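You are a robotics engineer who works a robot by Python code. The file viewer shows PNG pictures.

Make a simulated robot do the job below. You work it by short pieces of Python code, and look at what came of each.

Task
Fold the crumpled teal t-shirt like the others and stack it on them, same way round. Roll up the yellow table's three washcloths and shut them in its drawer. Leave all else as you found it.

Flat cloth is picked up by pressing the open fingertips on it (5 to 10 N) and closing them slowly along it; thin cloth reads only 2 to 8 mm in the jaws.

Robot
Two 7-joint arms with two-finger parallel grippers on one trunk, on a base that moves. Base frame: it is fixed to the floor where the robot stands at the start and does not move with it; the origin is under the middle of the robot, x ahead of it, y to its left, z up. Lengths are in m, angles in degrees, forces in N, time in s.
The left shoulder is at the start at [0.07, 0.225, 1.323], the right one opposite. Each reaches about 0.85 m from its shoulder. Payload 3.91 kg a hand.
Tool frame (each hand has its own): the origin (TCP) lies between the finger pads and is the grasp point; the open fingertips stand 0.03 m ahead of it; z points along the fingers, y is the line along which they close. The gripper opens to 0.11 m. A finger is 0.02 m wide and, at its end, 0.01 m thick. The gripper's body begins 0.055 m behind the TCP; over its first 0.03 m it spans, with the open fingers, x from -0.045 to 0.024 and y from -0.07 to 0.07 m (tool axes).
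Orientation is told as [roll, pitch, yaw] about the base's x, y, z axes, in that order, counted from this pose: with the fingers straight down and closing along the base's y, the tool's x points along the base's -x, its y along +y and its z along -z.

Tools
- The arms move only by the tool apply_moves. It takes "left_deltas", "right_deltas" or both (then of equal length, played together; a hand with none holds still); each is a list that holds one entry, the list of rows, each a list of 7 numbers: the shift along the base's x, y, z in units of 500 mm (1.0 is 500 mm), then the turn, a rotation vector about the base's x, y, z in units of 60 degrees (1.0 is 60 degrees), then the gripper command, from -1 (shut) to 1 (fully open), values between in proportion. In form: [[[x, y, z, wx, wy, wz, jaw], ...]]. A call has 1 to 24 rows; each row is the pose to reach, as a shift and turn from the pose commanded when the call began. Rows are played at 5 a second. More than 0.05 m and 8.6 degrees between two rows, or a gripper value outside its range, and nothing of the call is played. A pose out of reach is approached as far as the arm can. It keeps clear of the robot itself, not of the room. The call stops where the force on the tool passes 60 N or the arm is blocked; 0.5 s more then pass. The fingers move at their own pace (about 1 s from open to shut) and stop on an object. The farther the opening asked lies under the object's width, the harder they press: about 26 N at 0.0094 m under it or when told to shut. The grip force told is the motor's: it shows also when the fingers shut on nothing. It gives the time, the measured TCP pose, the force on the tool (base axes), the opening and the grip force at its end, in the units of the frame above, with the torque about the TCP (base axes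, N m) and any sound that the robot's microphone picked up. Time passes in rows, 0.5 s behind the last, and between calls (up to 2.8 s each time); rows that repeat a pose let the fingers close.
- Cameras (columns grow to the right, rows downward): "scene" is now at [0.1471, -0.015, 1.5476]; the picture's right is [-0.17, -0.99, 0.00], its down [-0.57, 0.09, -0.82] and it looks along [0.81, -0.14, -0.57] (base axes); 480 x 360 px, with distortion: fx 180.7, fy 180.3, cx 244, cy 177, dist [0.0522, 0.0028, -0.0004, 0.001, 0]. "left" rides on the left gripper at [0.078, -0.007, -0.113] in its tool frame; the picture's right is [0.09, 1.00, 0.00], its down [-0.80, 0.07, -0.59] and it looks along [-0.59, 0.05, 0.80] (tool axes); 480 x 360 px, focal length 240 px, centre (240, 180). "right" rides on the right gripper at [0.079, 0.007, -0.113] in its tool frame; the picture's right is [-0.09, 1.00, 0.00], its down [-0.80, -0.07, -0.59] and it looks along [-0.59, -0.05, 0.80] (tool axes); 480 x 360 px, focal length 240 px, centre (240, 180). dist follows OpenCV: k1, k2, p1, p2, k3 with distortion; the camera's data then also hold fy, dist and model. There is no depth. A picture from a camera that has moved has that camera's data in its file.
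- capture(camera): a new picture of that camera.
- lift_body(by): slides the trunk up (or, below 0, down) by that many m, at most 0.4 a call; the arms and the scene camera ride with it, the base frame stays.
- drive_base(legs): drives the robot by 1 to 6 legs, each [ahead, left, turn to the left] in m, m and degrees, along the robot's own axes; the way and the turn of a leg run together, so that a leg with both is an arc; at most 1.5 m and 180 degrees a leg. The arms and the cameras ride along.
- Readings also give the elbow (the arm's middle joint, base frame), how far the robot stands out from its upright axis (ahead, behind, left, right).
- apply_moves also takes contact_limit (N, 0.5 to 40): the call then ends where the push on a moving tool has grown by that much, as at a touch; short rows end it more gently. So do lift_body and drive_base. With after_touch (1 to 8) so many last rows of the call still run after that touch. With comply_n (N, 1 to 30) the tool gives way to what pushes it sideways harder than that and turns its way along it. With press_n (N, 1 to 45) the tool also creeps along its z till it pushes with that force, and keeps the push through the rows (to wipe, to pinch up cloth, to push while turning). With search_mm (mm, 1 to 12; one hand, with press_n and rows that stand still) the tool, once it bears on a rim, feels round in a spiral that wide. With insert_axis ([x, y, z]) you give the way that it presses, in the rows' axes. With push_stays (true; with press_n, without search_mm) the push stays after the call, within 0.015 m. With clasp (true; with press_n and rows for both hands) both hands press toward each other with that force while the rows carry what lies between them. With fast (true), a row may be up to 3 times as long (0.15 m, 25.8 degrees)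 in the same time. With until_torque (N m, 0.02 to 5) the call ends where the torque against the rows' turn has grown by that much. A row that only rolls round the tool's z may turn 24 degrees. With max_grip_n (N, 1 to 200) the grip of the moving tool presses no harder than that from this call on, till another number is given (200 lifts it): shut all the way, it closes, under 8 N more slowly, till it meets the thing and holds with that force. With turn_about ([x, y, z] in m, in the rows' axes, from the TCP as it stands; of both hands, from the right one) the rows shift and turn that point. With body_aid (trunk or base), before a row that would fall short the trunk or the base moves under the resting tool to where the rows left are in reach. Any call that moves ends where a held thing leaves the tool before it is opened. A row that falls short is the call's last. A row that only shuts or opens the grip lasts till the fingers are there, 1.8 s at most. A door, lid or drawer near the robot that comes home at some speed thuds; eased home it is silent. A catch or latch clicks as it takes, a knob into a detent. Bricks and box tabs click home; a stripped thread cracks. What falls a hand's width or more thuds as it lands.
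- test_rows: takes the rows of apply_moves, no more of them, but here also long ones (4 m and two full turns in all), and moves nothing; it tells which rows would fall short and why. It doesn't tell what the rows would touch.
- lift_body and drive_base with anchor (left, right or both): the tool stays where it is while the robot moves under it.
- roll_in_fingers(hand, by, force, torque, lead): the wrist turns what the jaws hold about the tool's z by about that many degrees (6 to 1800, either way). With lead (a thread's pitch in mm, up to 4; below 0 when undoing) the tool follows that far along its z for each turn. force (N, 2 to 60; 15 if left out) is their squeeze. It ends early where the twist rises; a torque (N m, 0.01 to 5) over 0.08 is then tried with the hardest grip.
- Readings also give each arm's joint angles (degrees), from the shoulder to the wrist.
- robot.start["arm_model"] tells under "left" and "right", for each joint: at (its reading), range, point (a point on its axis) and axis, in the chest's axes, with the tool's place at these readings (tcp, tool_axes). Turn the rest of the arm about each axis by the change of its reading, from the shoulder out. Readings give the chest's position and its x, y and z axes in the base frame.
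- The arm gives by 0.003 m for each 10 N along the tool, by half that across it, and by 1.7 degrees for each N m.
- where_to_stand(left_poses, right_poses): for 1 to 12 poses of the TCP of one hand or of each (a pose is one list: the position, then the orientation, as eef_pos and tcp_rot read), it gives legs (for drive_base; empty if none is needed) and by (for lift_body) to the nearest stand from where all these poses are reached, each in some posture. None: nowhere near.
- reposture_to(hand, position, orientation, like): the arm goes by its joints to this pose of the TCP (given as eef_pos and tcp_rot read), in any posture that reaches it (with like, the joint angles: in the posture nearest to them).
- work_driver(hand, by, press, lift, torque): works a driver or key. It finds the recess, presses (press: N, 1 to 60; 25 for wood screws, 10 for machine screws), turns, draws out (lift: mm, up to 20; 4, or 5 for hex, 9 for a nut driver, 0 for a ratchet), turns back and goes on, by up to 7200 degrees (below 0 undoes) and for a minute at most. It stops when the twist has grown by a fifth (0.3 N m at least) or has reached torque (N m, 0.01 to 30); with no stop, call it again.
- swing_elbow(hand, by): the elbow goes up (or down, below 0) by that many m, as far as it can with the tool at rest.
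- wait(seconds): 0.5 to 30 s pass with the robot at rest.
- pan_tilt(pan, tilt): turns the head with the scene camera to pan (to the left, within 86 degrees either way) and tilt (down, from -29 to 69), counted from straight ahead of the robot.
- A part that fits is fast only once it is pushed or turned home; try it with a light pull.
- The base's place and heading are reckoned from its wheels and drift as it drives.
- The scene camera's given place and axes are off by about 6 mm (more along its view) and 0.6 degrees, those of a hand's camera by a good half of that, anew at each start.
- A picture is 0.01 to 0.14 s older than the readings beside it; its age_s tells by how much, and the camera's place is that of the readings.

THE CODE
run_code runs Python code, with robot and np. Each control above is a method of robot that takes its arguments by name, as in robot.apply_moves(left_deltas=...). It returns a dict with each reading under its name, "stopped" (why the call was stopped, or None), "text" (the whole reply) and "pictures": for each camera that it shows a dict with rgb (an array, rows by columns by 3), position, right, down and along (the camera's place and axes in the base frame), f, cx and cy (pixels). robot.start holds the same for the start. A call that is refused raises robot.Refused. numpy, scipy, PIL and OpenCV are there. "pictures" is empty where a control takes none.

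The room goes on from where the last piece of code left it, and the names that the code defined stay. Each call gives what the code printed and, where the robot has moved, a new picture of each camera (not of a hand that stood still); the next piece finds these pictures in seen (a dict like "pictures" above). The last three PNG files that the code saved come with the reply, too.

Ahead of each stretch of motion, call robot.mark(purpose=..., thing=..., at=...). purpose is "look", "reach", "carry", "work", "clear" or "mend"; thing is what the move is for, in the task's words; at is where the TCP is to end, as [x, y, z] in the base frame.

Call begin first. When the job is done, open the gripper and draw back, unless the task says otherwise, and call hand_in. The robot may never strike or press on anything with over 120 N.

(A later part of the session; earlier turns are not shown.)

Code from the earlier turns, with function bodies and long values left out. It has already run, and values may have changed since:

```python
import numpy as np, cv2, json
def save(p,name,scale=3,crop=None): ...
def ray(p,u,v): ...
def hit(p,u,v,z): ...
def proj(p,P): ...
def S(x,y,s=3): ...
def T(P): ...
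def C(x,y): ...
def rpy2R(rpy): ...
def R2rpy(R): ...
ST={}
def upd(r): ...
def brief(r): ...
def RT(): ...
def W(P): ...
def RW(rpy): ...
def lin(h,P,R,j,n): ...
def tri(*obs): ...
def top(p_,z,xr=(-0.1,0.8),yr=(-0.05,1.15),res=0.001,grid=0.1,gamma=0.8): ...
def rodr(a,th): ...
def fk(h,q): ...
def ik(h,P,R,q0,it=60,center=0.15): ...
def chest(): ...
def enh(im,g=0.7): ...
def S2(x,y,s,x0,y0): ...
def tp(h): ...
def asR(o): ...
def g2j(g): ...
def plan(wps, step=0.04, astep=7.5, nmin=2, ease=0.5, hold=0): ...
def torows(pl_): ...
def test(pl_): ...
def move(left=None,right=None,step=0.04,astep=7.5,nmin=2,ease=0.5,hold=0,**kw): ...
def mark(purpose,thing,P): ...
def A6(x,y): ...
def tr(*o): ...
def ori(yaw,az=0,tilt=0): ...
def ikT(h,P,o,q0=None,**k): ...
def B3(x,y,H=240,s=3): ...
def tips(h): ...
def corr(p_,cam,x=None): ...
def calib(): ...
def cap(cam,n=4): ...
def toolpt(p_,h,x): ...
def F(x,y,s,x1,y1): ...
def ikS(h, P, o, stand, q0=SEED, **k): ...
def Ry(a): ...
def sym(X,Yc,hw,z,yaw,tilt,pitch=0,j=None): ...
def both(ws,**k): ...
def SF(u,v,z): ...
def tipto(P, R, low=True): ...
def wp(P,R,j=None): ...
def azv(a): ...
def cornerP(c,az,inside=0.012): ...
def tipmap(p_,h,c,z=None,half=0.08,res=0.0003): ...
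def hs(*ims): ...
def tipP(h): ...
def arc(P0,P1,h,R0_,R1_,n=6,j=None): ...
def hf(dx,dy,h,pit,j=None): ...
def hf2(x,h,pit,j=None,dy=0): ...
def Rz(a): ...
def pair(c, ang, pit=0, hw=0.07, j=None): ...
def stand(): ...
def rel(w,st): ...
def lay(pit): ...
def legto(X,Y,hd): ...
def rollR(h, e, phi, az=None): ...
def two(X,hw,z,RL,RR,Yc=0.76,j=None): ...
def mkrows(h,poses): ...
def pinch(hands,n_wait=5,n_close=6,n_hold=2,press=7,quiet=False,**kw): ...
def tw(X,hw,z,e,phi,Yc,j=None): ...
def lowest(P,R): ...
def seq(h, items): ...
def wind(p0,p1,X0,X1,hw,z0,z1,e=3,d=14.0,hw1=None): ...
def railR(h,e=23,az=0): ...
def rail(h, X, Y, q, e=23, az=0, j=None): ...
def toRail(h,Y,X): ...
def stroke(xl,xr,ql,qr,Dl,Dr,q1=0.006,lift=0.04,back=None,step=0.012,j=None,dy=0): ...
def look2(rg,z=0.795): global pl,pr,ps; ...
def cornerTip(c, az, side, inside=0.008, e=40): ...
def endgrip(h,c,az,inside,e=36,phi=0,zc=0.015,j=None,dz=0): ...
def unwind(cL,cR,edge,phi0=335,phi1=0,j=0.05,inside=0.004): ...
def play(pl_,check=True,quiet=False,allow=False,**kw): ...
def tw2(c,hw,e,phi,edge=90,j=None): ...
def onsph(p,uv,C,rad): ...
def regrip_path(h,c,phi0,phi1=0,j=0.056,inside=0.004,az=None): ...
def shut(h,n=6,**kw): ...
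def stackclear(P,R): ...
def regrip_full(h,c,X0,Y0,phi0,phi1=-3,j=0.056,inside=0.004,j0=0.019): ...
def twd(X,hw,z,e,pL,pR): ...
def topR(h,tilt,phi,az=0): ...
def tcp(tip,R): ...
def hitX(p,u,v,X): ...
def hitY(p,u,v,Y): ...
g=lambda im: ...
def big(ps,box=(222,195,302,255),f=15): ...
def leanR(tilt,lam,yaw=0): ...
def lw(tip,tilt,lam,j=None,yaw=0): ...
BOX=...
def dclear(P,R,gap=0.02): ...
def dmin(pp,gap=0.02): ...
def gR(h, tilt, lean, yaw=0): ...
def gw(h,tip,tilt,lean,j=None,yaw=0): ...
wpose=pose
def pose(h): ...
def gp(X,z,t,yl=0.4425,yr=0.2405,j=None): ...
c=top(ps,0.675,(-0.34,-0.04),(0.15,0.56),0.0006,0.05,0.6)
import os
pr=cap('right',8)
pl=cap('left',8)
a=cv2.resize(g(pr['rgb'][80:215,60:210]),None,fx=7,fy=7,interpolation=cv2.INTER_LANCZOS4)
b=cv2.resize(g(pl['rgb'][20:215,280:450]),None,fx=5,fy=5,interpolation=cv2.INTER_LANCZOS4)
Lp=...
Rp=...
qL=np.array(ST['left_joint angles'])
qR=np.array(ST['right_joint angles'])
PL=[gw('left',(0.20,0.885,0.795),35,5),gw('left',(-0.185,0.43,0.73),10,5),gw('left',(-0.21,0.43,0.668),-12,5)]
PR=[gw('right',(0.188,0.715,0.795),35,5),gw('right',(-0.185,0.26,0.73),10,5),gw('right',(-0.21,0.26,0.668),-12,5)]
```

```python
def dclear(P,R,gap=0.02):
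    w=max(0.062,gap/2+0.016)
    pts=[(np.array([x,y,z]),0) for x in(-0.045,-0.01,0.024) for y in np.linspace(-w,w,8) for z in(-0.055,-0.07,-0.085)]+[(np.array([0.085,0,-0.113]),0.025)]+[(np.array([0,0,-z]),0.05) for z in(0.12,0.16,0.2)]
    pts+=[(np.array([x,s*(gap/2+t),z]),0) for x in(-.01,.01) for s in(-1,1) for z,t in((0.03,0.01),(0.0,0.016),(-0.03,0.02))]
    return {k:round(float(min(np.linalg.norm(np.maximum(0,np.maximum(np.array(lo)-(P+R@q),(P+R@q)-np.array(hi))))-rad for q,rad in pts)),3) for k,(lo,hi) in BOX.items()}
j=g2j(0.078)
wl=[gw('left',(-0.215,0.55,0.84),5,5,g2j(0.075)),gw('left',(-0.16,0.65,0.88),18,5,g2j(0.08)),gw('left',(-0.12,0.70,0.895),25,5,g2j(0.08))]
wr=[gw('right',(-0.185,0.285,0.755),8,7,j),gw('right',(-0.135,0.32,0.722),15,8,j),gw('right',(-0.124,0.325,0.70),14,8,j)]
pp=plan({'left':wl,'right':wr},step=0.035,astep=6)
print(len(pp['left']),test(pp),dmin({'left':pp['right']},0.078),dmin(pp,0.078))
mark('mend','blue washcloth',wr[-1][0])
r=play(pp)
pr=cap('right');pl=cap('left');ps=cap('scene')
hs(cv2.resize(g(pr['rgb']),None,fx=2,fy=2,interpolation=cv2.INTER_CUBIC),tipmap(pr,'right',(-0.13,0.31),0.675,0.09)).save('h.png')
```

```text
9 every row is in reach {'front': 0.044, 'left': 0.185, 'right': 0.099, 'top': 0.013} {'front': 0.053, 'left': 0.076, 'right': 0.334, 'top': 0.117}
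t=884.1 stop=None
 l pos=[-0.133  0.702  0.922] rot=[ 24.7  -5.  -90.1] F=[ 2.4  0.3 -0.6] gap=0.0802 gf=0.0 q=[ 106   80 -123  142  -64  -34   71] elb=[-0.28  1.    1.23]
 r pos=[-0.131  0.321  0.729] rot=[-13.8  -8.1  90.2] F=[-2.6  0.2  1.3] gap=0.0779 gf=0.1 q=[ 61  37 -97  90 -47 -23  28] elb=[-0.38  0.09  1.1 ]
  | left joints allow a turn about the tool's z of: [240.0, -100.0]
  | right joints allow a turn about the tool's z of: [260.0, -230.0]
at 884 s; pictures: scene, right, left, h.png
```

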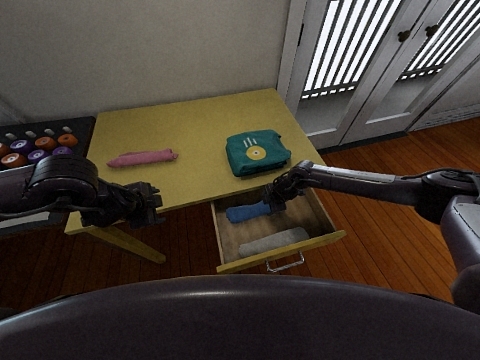

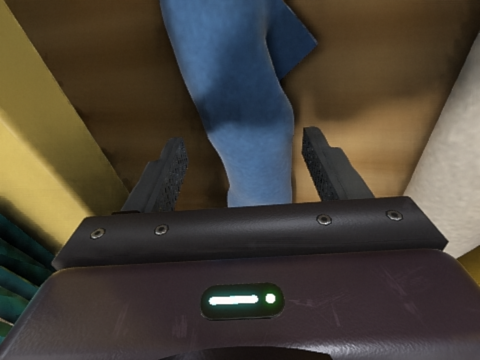

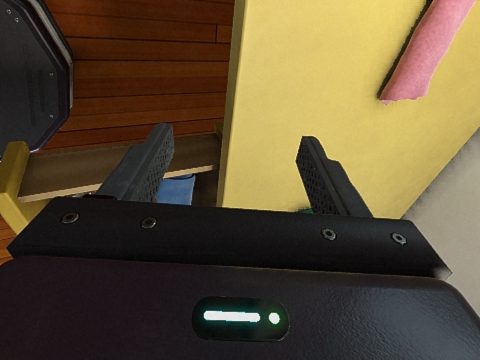

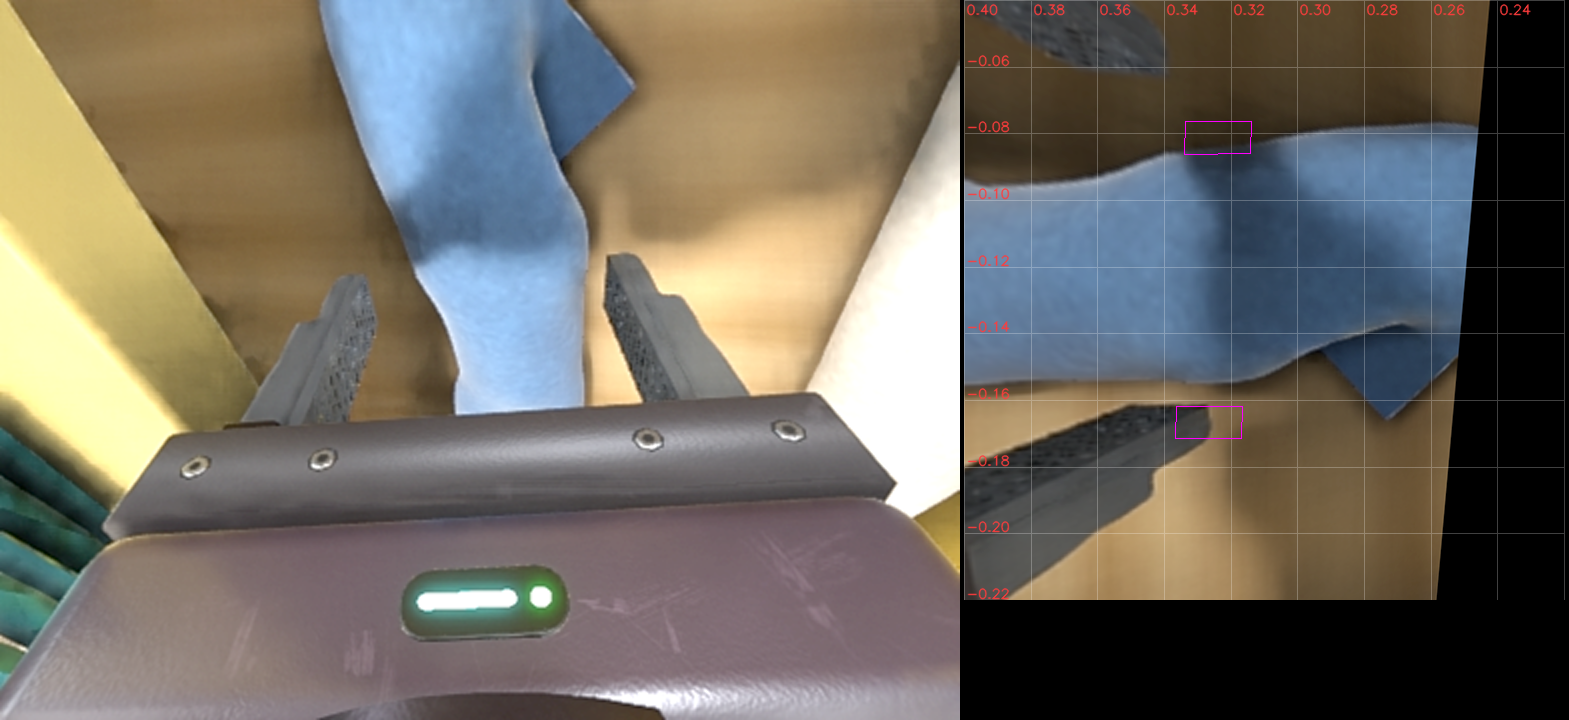

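```python
wr=[gw('right',(-0.1205,0.331,0.683),13,11,g2j(0.078)),gw('right',(-0.1205,0.333,0.6695),12.5,12,g2j(0.076))]
pp=plan({'right':wr},step=0.012,astep=4);print(dmin({'left':pp['right']},0.078),min(lowest(P,R) if False else 0 for P,R,_ in pp['right']))
r=play(pp,quiet=True,max_grip_n=14)
wr=[gw('right',(-0.1215,0.333,0.667),12.5,12,g2j(0.055)),gw('right',(-0.1225,0.333,0.664),12.5,12,g2j(0.03)),gw('right',(-0.123,0.333,0.663),12.5,12,-1)]
pp=plan({'right':wr},nmin=9,ease=0,hold=4)
r=play(pp,max_grip_n=14)
pr=cap('right');ps=cap('scene',6)
hs(cv2.resize(g(pr['rgb']),None,fx=2,fy=2,interpolation=cv2.INTER_CUBIC),np.array(big(ps,(205,180,335,265),7))).save('h.png')
```

```text
{'front': 0.11, 'left': 0.18, 'right': 0.078, 'top': 0.008} 0
t=889.3 stop=None
 l pos=[-0.133  0.702  0.922] rot=[ 24.7  -5.  -90.1] F=[1.7 0.3 0.4] gap=0.0802 gf=0.1 q=[ 106   80 -123  142  -64  -34   71] elb=[-0.28  1.    1.23]
 r pos=[-0.128  0.328  0.693] rot=[-12.7 -12.2  90.4] F=[-1.7 -0.6  5.2] gap=0.0187 gf=11.9 q=[ 58  34 -99  82 -41 -17  24] elb=[-0.38  0.1   1.08]
  | right joints allow a turn about the tool's z of: [250.0, -220.0]
at 889 s; pictures: scene, right, h.png
```

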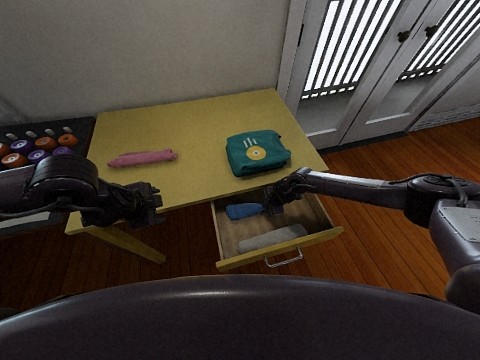

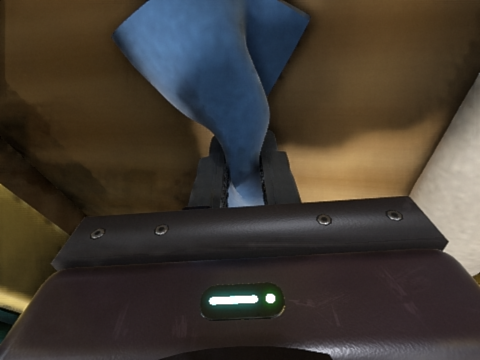

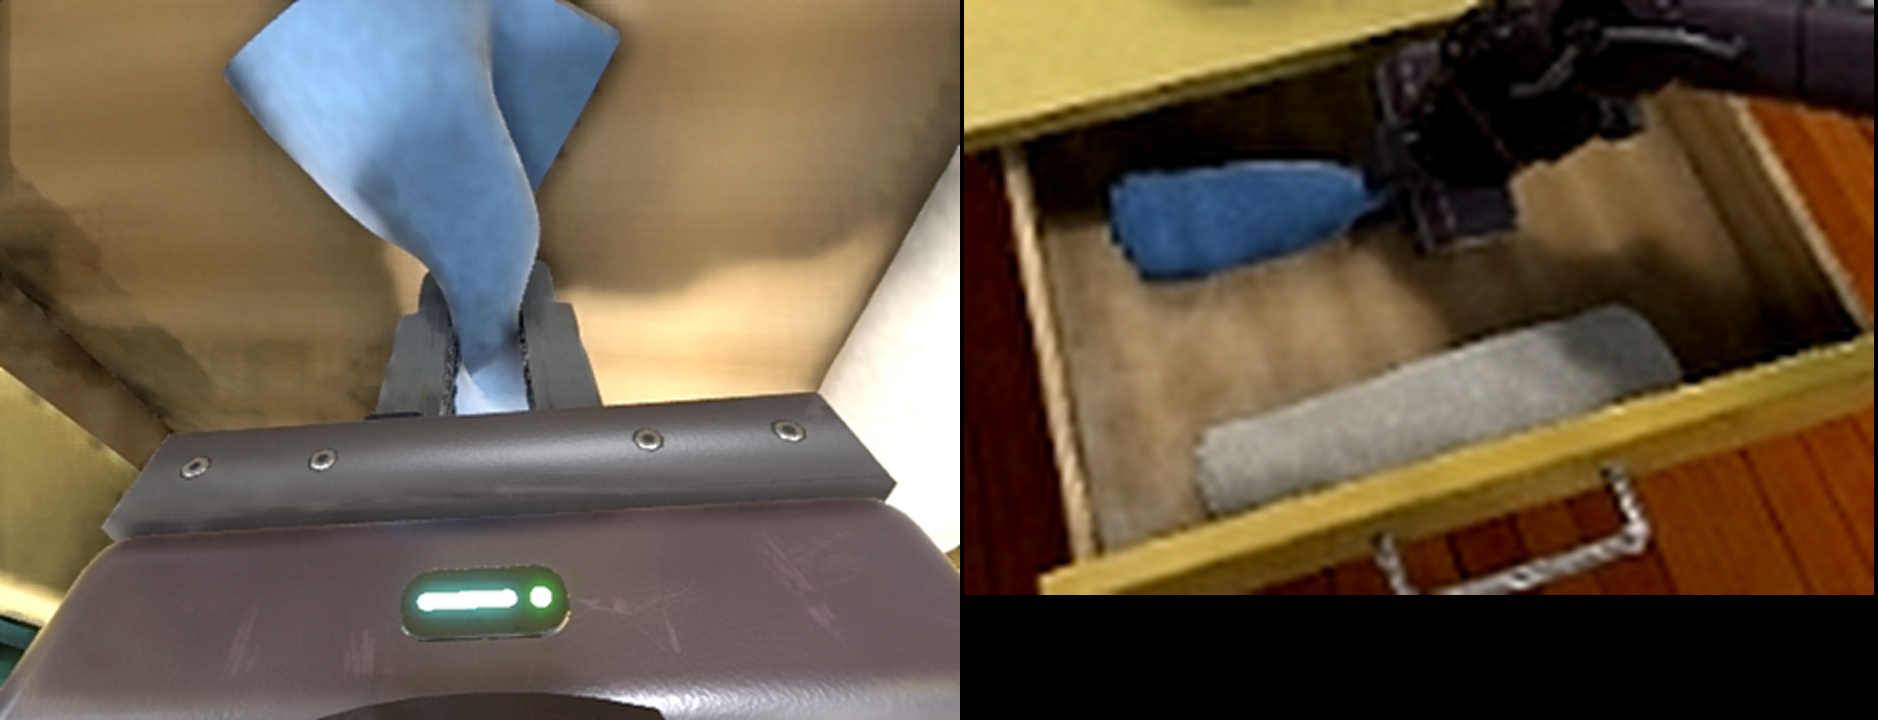

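```python
wr=[gw('right',(-0.121,0.334,0.68),15,6),gw('right',(-0.114,0.336,0.704),22,-5)]
pp=plan({'right':wr},step=0.012,astep=4,hold=2);print(dmin({'left':pp['right']},0.02))
r=play(pp)
pr=cap('right');ps=cap('scene',6)
hs(cv2.resize(g(pr['rgb']),None,fx=2,fy=2,interpolation=cv2.INTER_CUBIC),np.array(big(ps,(205,180,335,265),7))).save('h.png')
hs(top(ps,0.752,(-0.42,-0.02),(0.05,0.62),0.0006,0.05,0.6)).save('m.png')
```

```text
{'front': 0.106, 'left': 0.158, 'right': 0.085, 'top': 0.013}
t=891.0 stop=None
 l pos=[-0.133  0.702  0.922] rot=[ 24.7  -5.  -90.1] F=[1.6 0.1 0.8] gap=0.0802 gf=0.1 q=[ 106   80 -123  142  -64  -34   71] elb=[-0.28  1.    1.23]
 r pos=[-0.126  0.338  0.73 ] rot=[-21.8   5.3  89.7] F=[-2.2 -0.9 -0.8] gap=0.0173 gf=12.5 q=[  61   30 -101   92  -48  -43   33] elb=[-0.36  0.12  1.09]
  | right joints allow a turn about the tool's z of: [290.0, -240.0]
at 891 s; pictures: scene, right, h.png, m.png
```

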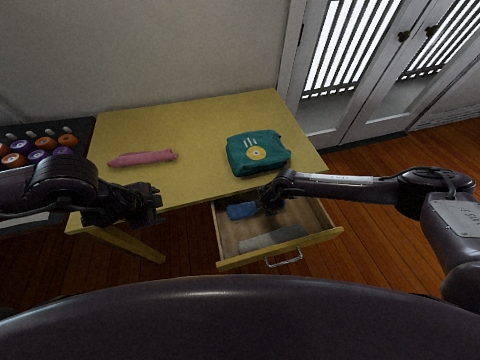

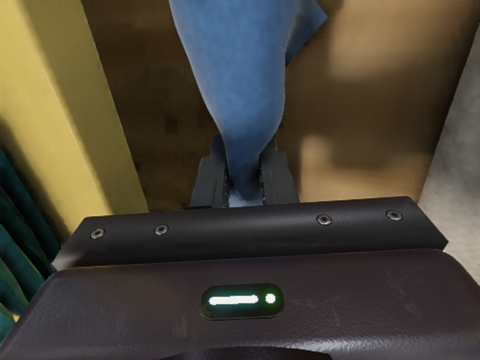

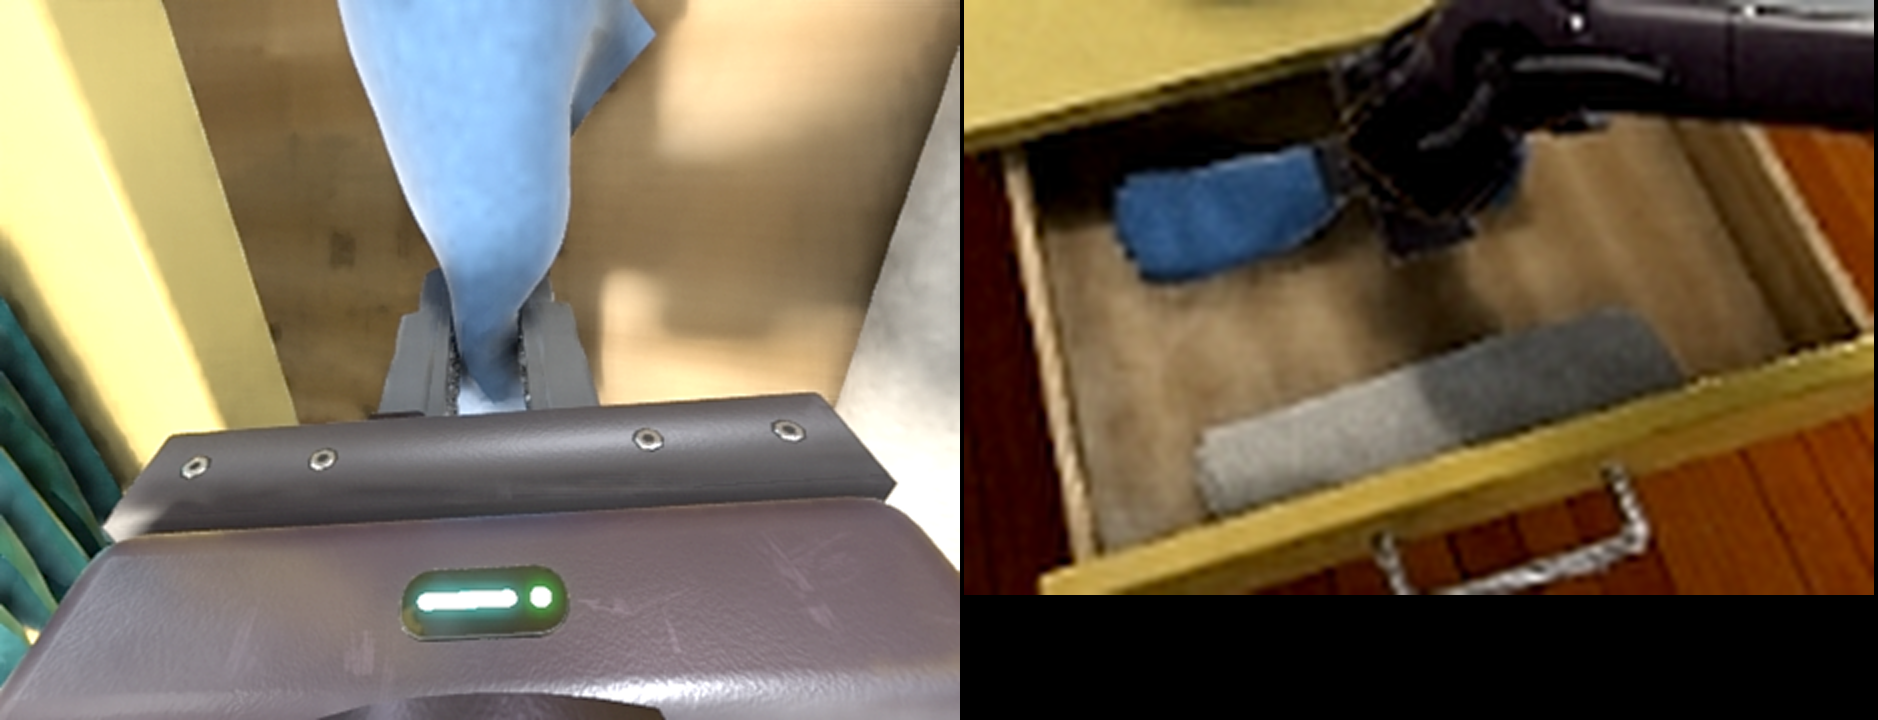

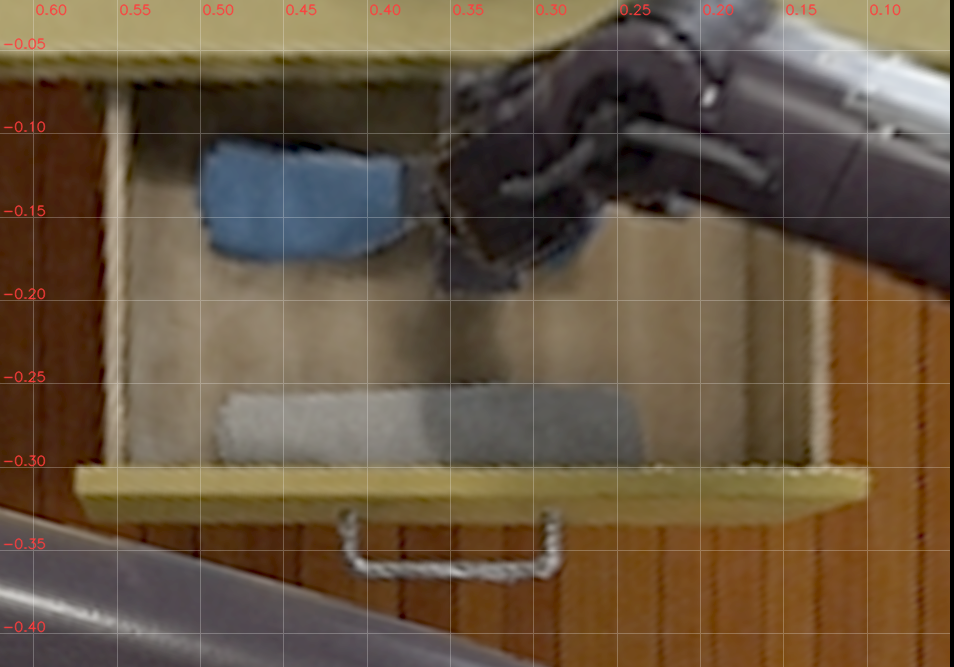

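```python
for z in(0.657,0.67,0.685,0.70): print(z,np.round(hit(pr,327.5,17.5,z),3) if False else np.round(T(np.array(hit(pr,327.5,17.5,z))),3),np.round(hit(pr,327.5,17.5,z),3),np.round(hit(ps,279.7,209.3,z),3))
big(ps,(255,190,300,225),26).save('b.png')
```

```text
(*obs)
0.657 [-0.156  0.266  0.657] [0.794 0.098 0.657] [0.806 0.098 0.657]
0.67 [-0.157  0.267  0.67 ] [0.793 0.098 0.67 ] [0.8  0.1  0.67]
0.685 [-0.158  0.267  0.685] [0.792 0.098 0.685] [0.794 0.104 0.685]
0.7 [-0.16   0.267  0.7  ] [0.79  0.098 0.7  ] [0.787 0.107 0.7  ]
at 891 s; pictures: b.png
```

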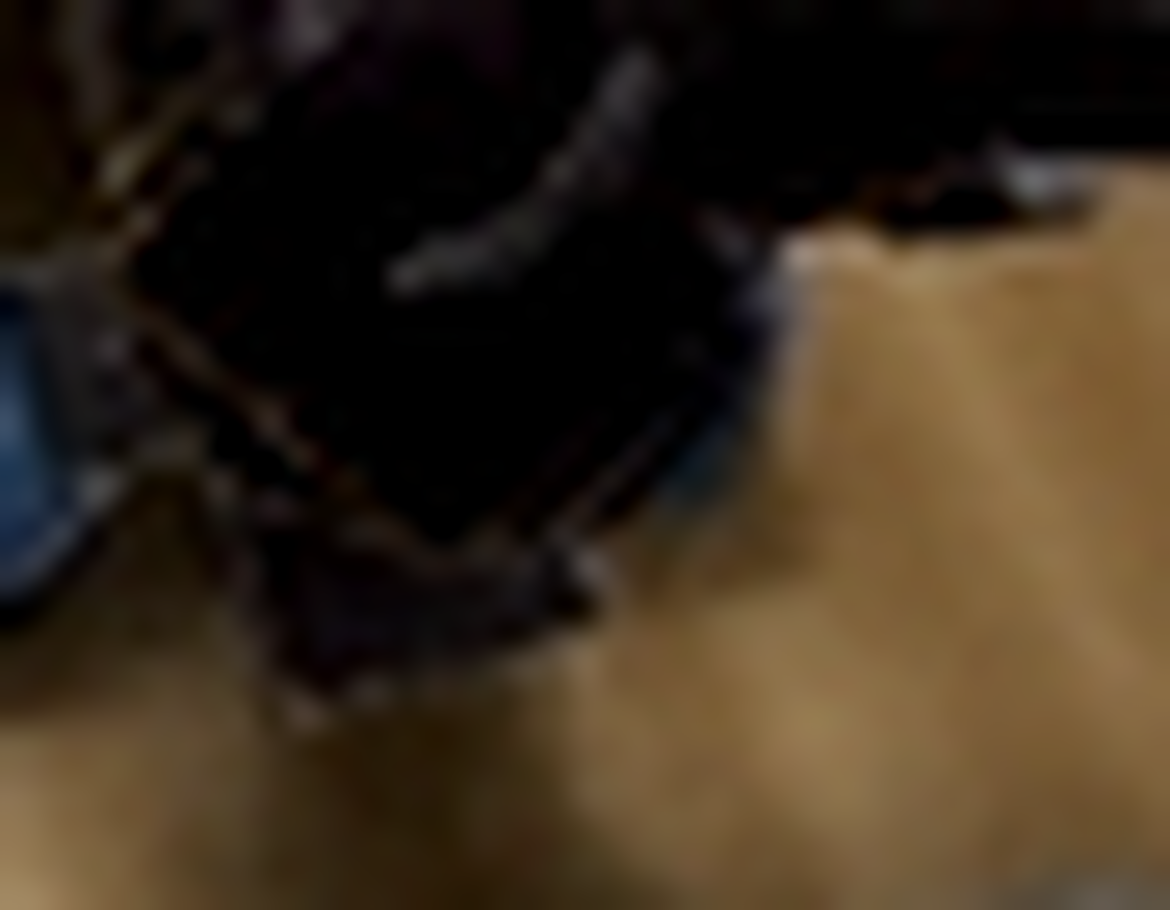

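```python
BOX['front']=((-0.322,0.09,0.645),(-0.298,0.575,0.753))
wr=[gw('right',(-0.102,0.337,0.705),34,-5),gw('right',(-0.086,0.338,0.702),46,-5)]
pp=plan({'right':wr},step=0.012,astep=5,hold=1);print(dmin({'left':pp['right']},0.02),test(pp))
r=play(pp)
pr=cap('right');ps=cap('scene',6)
hs(cv2.resize(g(pr['rgb']),None,fx=2,fy=2,interpolation=cv2.INTER_CUBIC),np.array(big(ps,(205,180,335,265),7))).save('h.png')
```

```text
{'front': 0.06, 'left': 0.155, 'right': 0.124, 'top': 0.024} every row is in reach
t=893.1 stop=None
 l pos=[-0.133  0.702  0.922] rot=[ 24.7  -5.  -90.1] F=[ 1.4 -0.2  0.9] gap=0.0802 gf=0.1 q=[ 106   80 -123  142  -64  -34   71] elb=[-0.28  1.    1.23]
 r pos=[-0.108  0.34   0.723] rot=[-46.    4.9  90.3] F=[-1.8  0.  -0.1] gap=0.0170 gf=12.1 q=[  66   30 -128   95    8  -52   12] elb=[-0.35  0.11  1.1 ]
  | right joints allow a turn about the tool's z of: [280.0, -210.0]
at 893 s; pictures: scene, right, h.png
```

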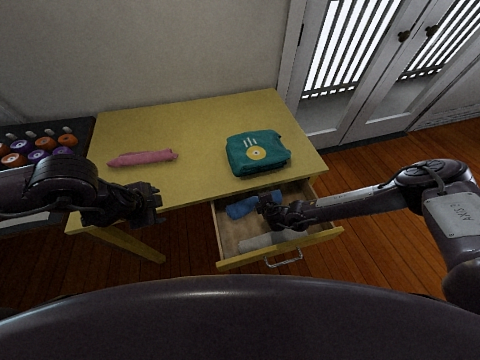

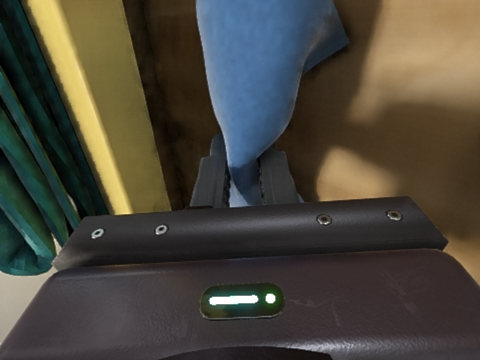

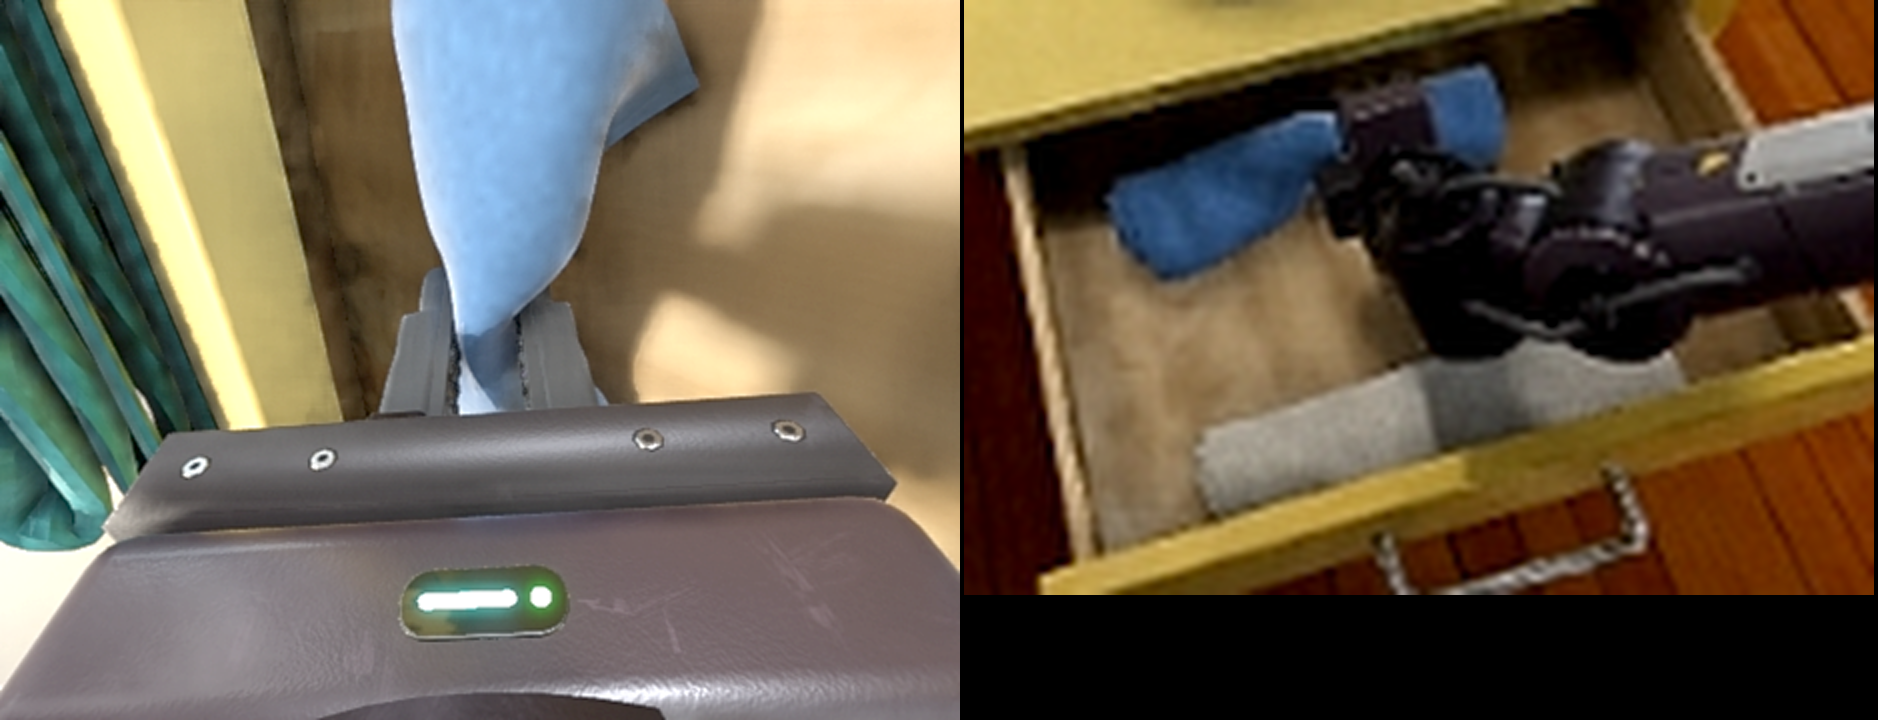

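```python
for z in(0.657,0.665,0.675,0.685,0.70): print(z,np.round(T(hit(pr,348,44,z)),3),np.round(T(hit(pr,305,73,z)),3),np.round(T(hit(pr,333,2,z)),3),np.round(T(hit(pr,305,58,z)),3))
print(np.round(T(pr['position']),3))
hs(cv2.resize(g(pr['rgb'][0:140,230:420]),None,fx=6,fy=6,interpolation=cv2.INTER_CUBIC)).save('h.png')
```

```text
0.657 [-0.124  0.28   0.657] [-0.098  0.298  0.657] [-0.111  0.261  0.657] [-0.097  0.289  0.657]
0.665 [-0.127  0.28   0.665] [-0.103  0.296  0.665] [-0.115  0.261  0.665] [-0.102  0.288  0.665]
0.675 [-0.132  0.279  0.675] [-0.11   0.294  0.675] [-0.121  0.262  0.675] [-0.109  0.287  0.675]
0.685 [-0.137  0.278  0.685] [-0.116  0.292  0.685] [-0.126  0.262  0.685] [-0.115  0.285  0.685]
0.7 [-0.144  0.277  0.7  ] [-0.126  0.289  0.7  ] [-0.134  0.263  0.7  ] [-0.125  0.283  0.7  ]
[-0.192  0.269  0.805]
at 893 s; pictures: h.png
```

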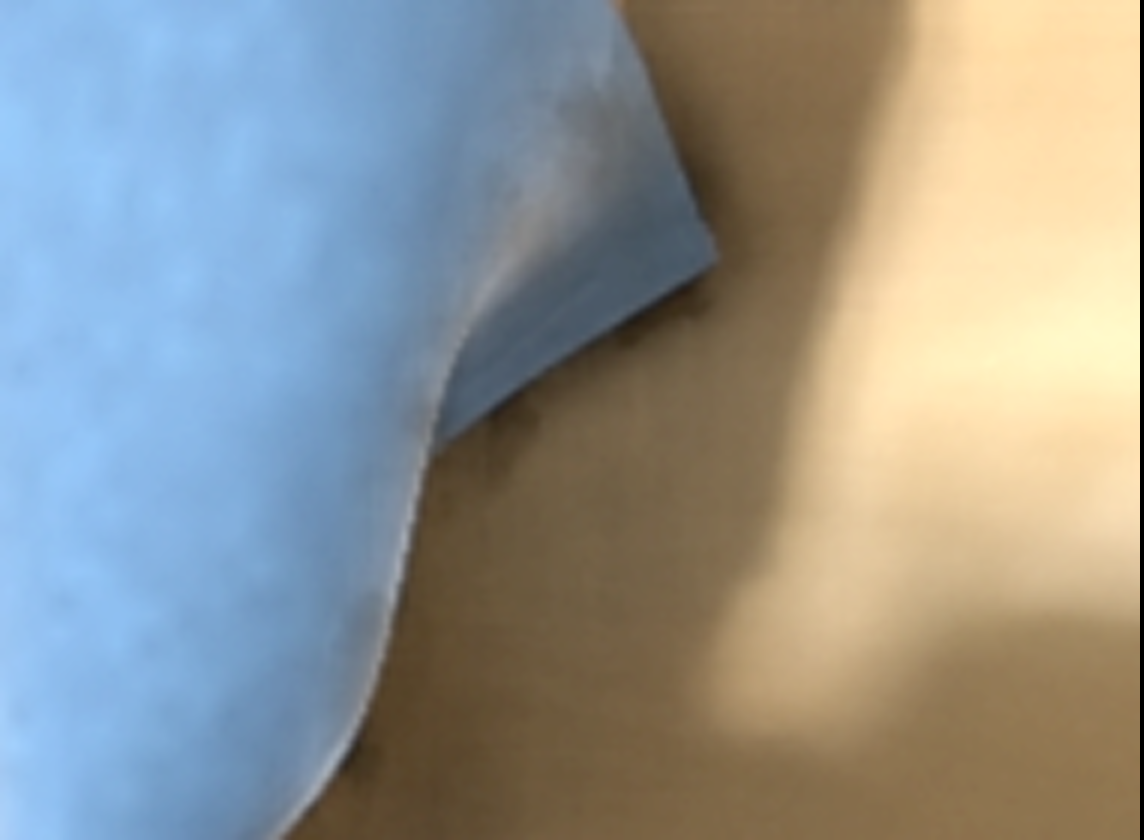

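```python
wr=[gw('right',(-0.094,0.337,0.697),46,-4),gw('right',(-0.122,0.336,0.691),42,-3)]
pp=plan({'right':wr},step=0.008,astep=4,hold=0);print(dmin({'left':pp['right']},0.02))
r=play(pp)
pr=cap('right');ps=cap('scene',6)
hs(cv2.resize(g(pr['rgb']),None,fx=2,fy=2,interpolation=cv2.INTER_CUBIC),np.array(big(ps,(205,180,335,265),7))).save('h.png')
```

```text
{'front': 0.04, 'left': 0.156, 'right': 0.116, 'top': 0.029}
t=894.5 stop=None
 l pos=[-0.133  0.702  0.922] rot=[ 24.7  -5.  -90.1] F=[ 2.4 -1.4  1.5] gap=0.0802 gf=0.2 q=[ 106   80 -123  142  -64  -34   71] elb=[-0.28  1.    1.23]
 r pos=[-0.142  0.337  0.714] rot=[-42.4   3.1  90.1] F=[-0.2  0.1  1. ] gap=0.0170 gf=12.4 q=[  63   34 -126   99    8  -52    9] elb=[-0.37  0.1   1.1 ]
  | right joints allow a turn about the tool's z of: [280.0, -210.0]
at 895 s; pictures: scene, right, h.png
```

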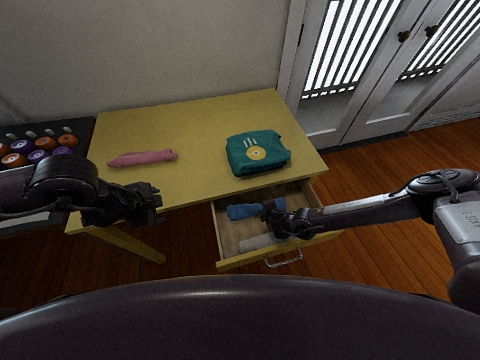

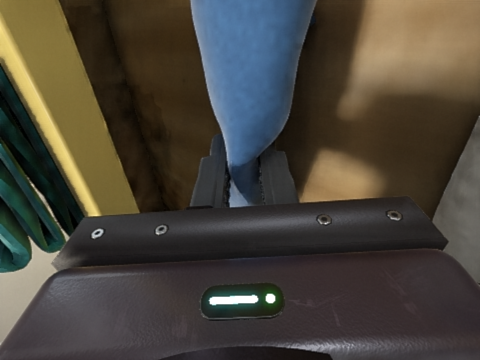

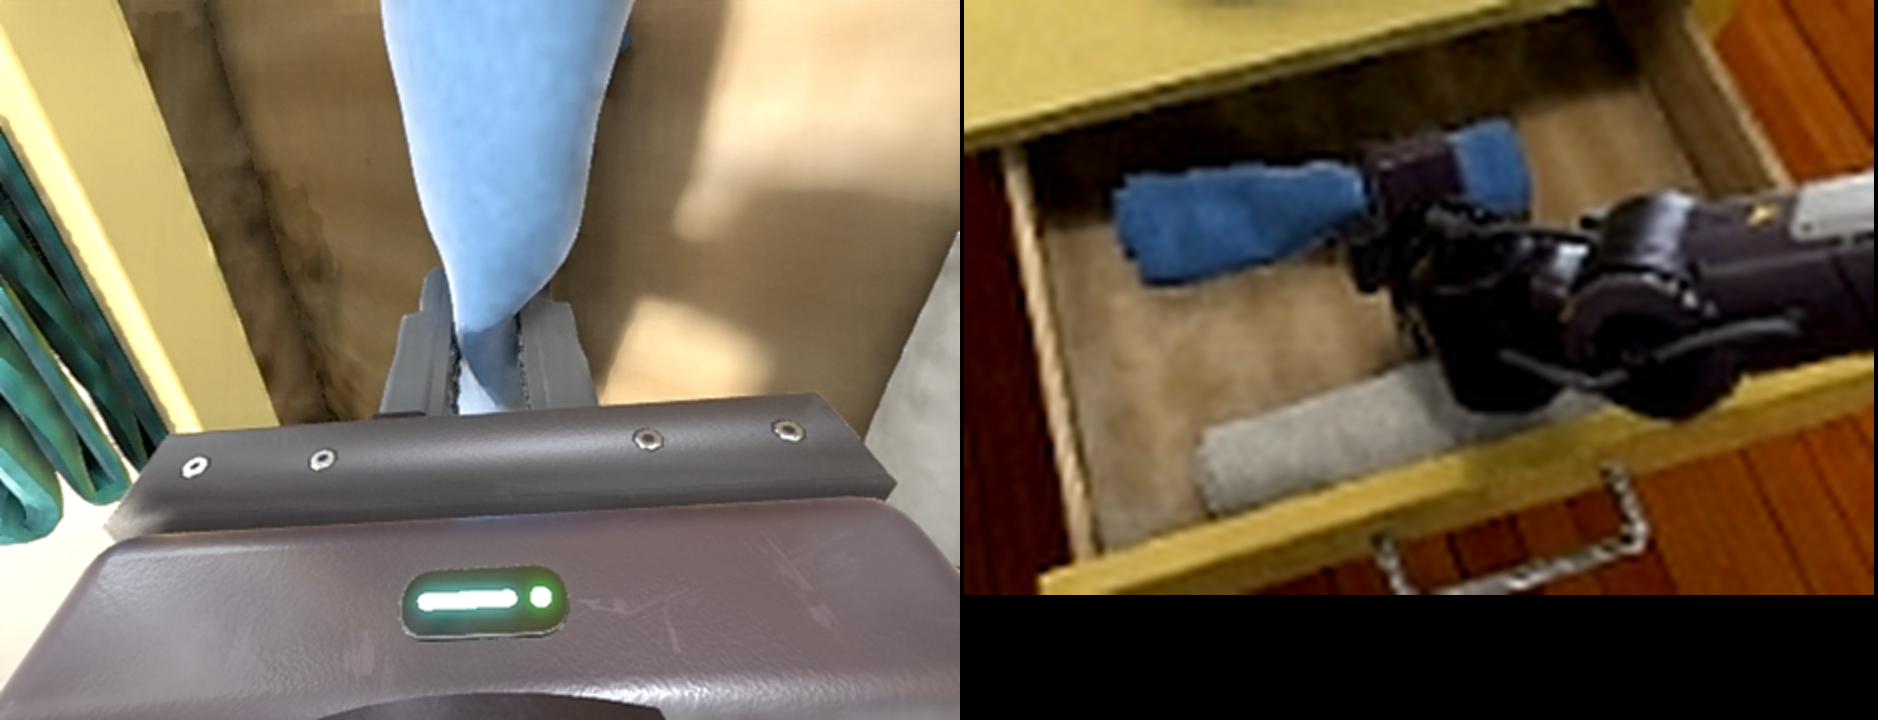

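```python
print([np.round(T(hit(pr,314,21,z)),3) for z in(0.657,0.67)],[np.round(T(hit(pr,u,v,0.655)),3) for u,v in((103,2),(135,120),(165,205))])
wr=[gw('right',(-0.130,0.335,0.682),36,0),gw('right',(-0.136,0.334,0.673),26,5),gw('right',(-0.137,0.333,0.668),16,8)]
pp=plan({'right':wr},step=0.008,astep=4.5,hold=0);print(dmin({'left':pp['right']},0.02))
r=play(pp)
pr=cap('right');ps=cap('scene',6)
hs(cv2.resize(g(pr['rgb']),None,fx=2,fy=2,interpolation=cv2.INTER_CUBIC),np.array(big(ps,(205,180,335,265),7))).save('h.png')
```

```text
[array([-0.146,  0.268,  0.657]), array([-0.153,  0.268,  0.67 ])] [array([0.119, 0.242, 0.655]), array([0.132, 0.383, 0.655]), array([0.117, 0.54 , 0.655])]
{'front': 0.04, 'left': 0.161, 'right': 0.088, 'top': 0.033}
t=897.5 stop=None
 l pos=[-0.133  0.702  0.922] rot=[ 24.7  -5.  -90.1] F=[ 2.5 -1.4  1.6] gap=0.0802 gf=0.1 q=[ 106   80 -123  142  -64  -34   71] elb=[-0.28  1.    1.23]
 r pos=[-0.145  0.33   0.696] rot=[-15.6  -8.1  89.5] F=[-1.8  0.2  3.3] gap=0.0167 gf=12.6 q=[  61   35 -106   89  -37  -24   29] elb=[-0.37  0.1   1.1 ]
  | right joints allow a turn about the tool's z of: [270.0, -230.0]
at 898 s; pictures: scene, right, h.png
```

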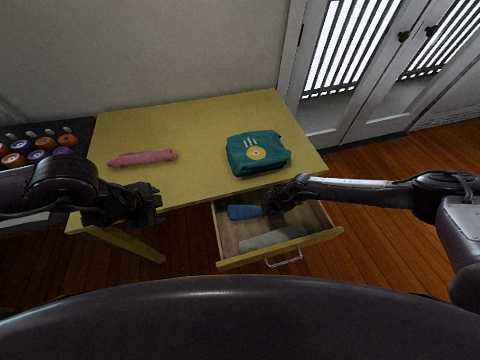

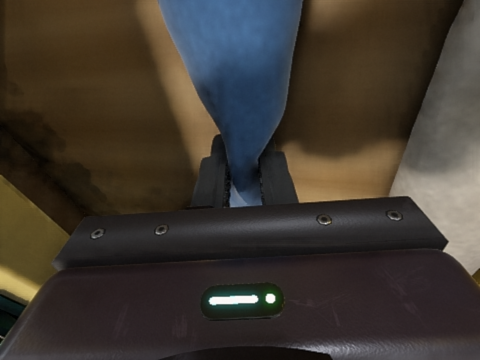

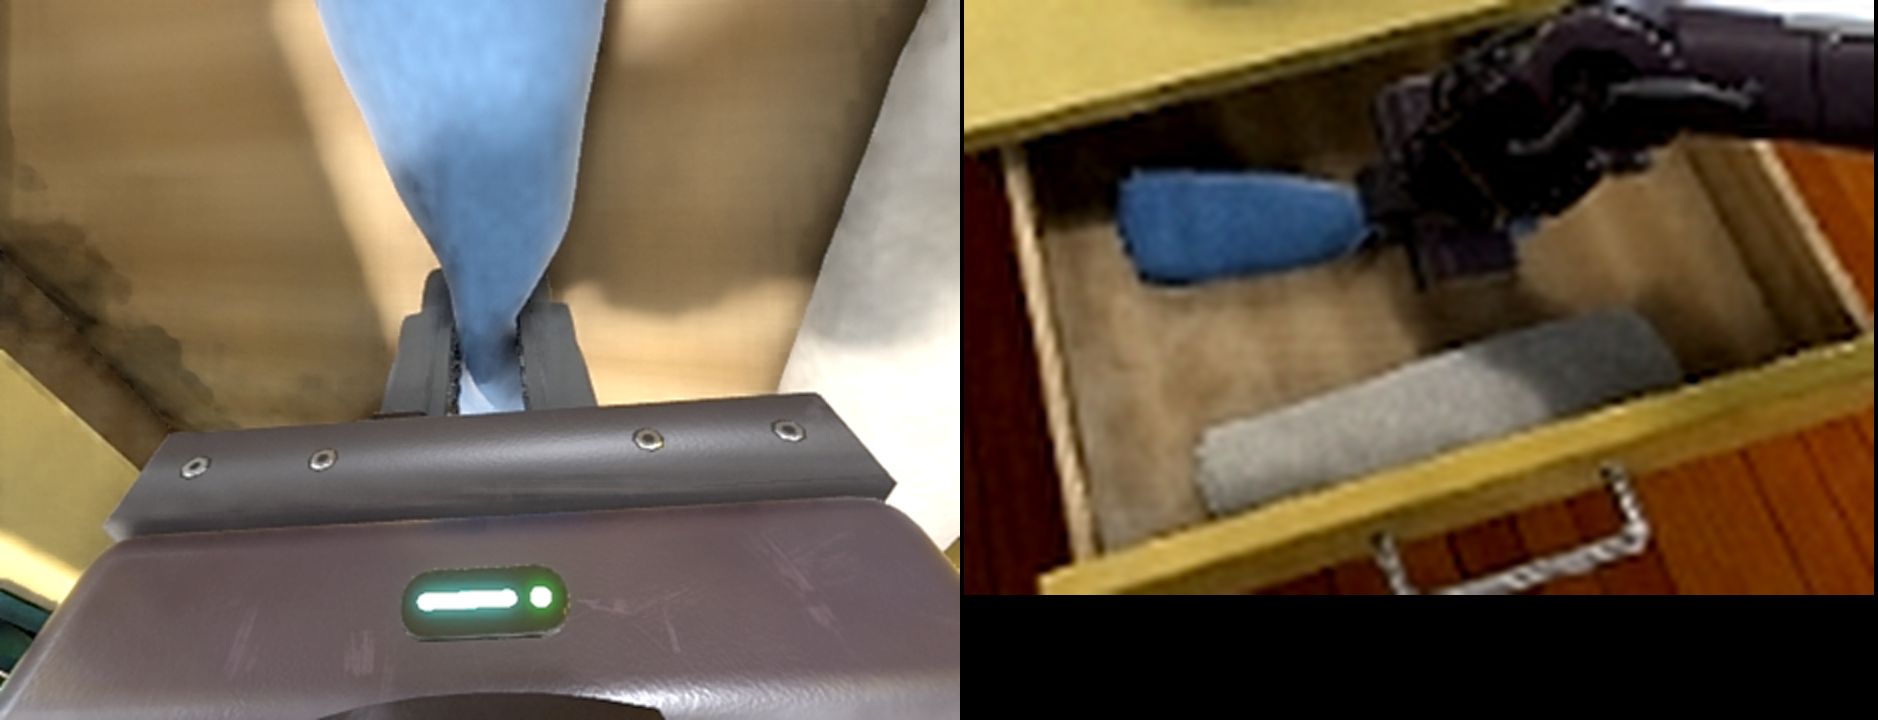

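```python
mark('clear','blue washcloth',(-0.17,0.36,0.86))
wr=[gw('right',(-0.132,0.333,0.672),16,8,g2j(0.04)),gw('right',(-0.125,0.333,0.678),16,8,g2j(0.072))]
pp=plan({'right':wr},nmin=5,ease=0,hold=2);print(dmin({'left':pp['right']},0.072))
r=play(pp,max_grip_n=14)
if r['right_finger_gap']>0.064:
    wr=[gw('right',(-0.133,0.333,0.71),17,7,g2j(0.078)),gw('right',(-0.165,0.35,0.79),20,6,g2j(0.08)),gw('right',(-0.17,0.40,0.885),25,5,g2j(0.08))]
    pp=plan({'right':wr},step=0.035,astep=6);print(dmin({'left':pp['right']},0.08))
    r=play(pp)
pr=cap('right');ps=cap('scene',6)
hs(cv2.resize(g(pr['rgb']),None,fx=2,fy=2,interpolation=cv2.INTER_CUBIC),top(pr,0.675,(-0.34,-0.04),(0.15,0.56),0.0006,0.05)).save('h.png')
```

```text
{'front': 0.072, 'left': 0.174, 'right': 0.089, 'top': 0.02}
t=899.1 stop=None
 l pos=[-0.133  0.702  0.922] rot=[ 24.7  -5.  -90.1] F=[ 2.4 -1.4  1.4] gap=0.0802 gf=0.0 q=[ 106   80 -123  142  -64  -34   71] elb=[-0.28  1.    1.23]
 r pos=[-0.133  0.329  0.706] rot=[-16.2  -7.8  90.5] F=[-1.7  0.7 -0.2] gap=0.0717 gf=0.0 q=[  62   35 -105   88  -39  -24   29] elb=[-0.37  0.1   1.1 ]
  | right joints allow a turn about the tool's z of: [270.0, -230.0]
{'front': 0.08, 'left': 0.175, 'right': 0.106, 'top': 0.018}
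t=901.5 stop=None
 l pos=[-0.133  0.702  0.922] rot=[ 24.7  -5.  -90.1] F=[ 2.8 -0.3  0.7] gap=0.0802 gf=0.1 q=[ 106   80 -123  142  -64  -34   71] elb=[-0.28  1.    1.23]
 r pos=[-0.183  0.398  0.912] rot=[-25.   -5.   90.1] F=[-0.3 -0.9 -0.7] gap=0.0792 gf=0.0 q=[ 80  34 -95 125 -74 -35  71] elb=[-0.34  0.09  1.18]
  | right joints allow a turn about the tool's z of: [100.0, -270.0]
at 902 s; pictures: scene, right, h.png
```

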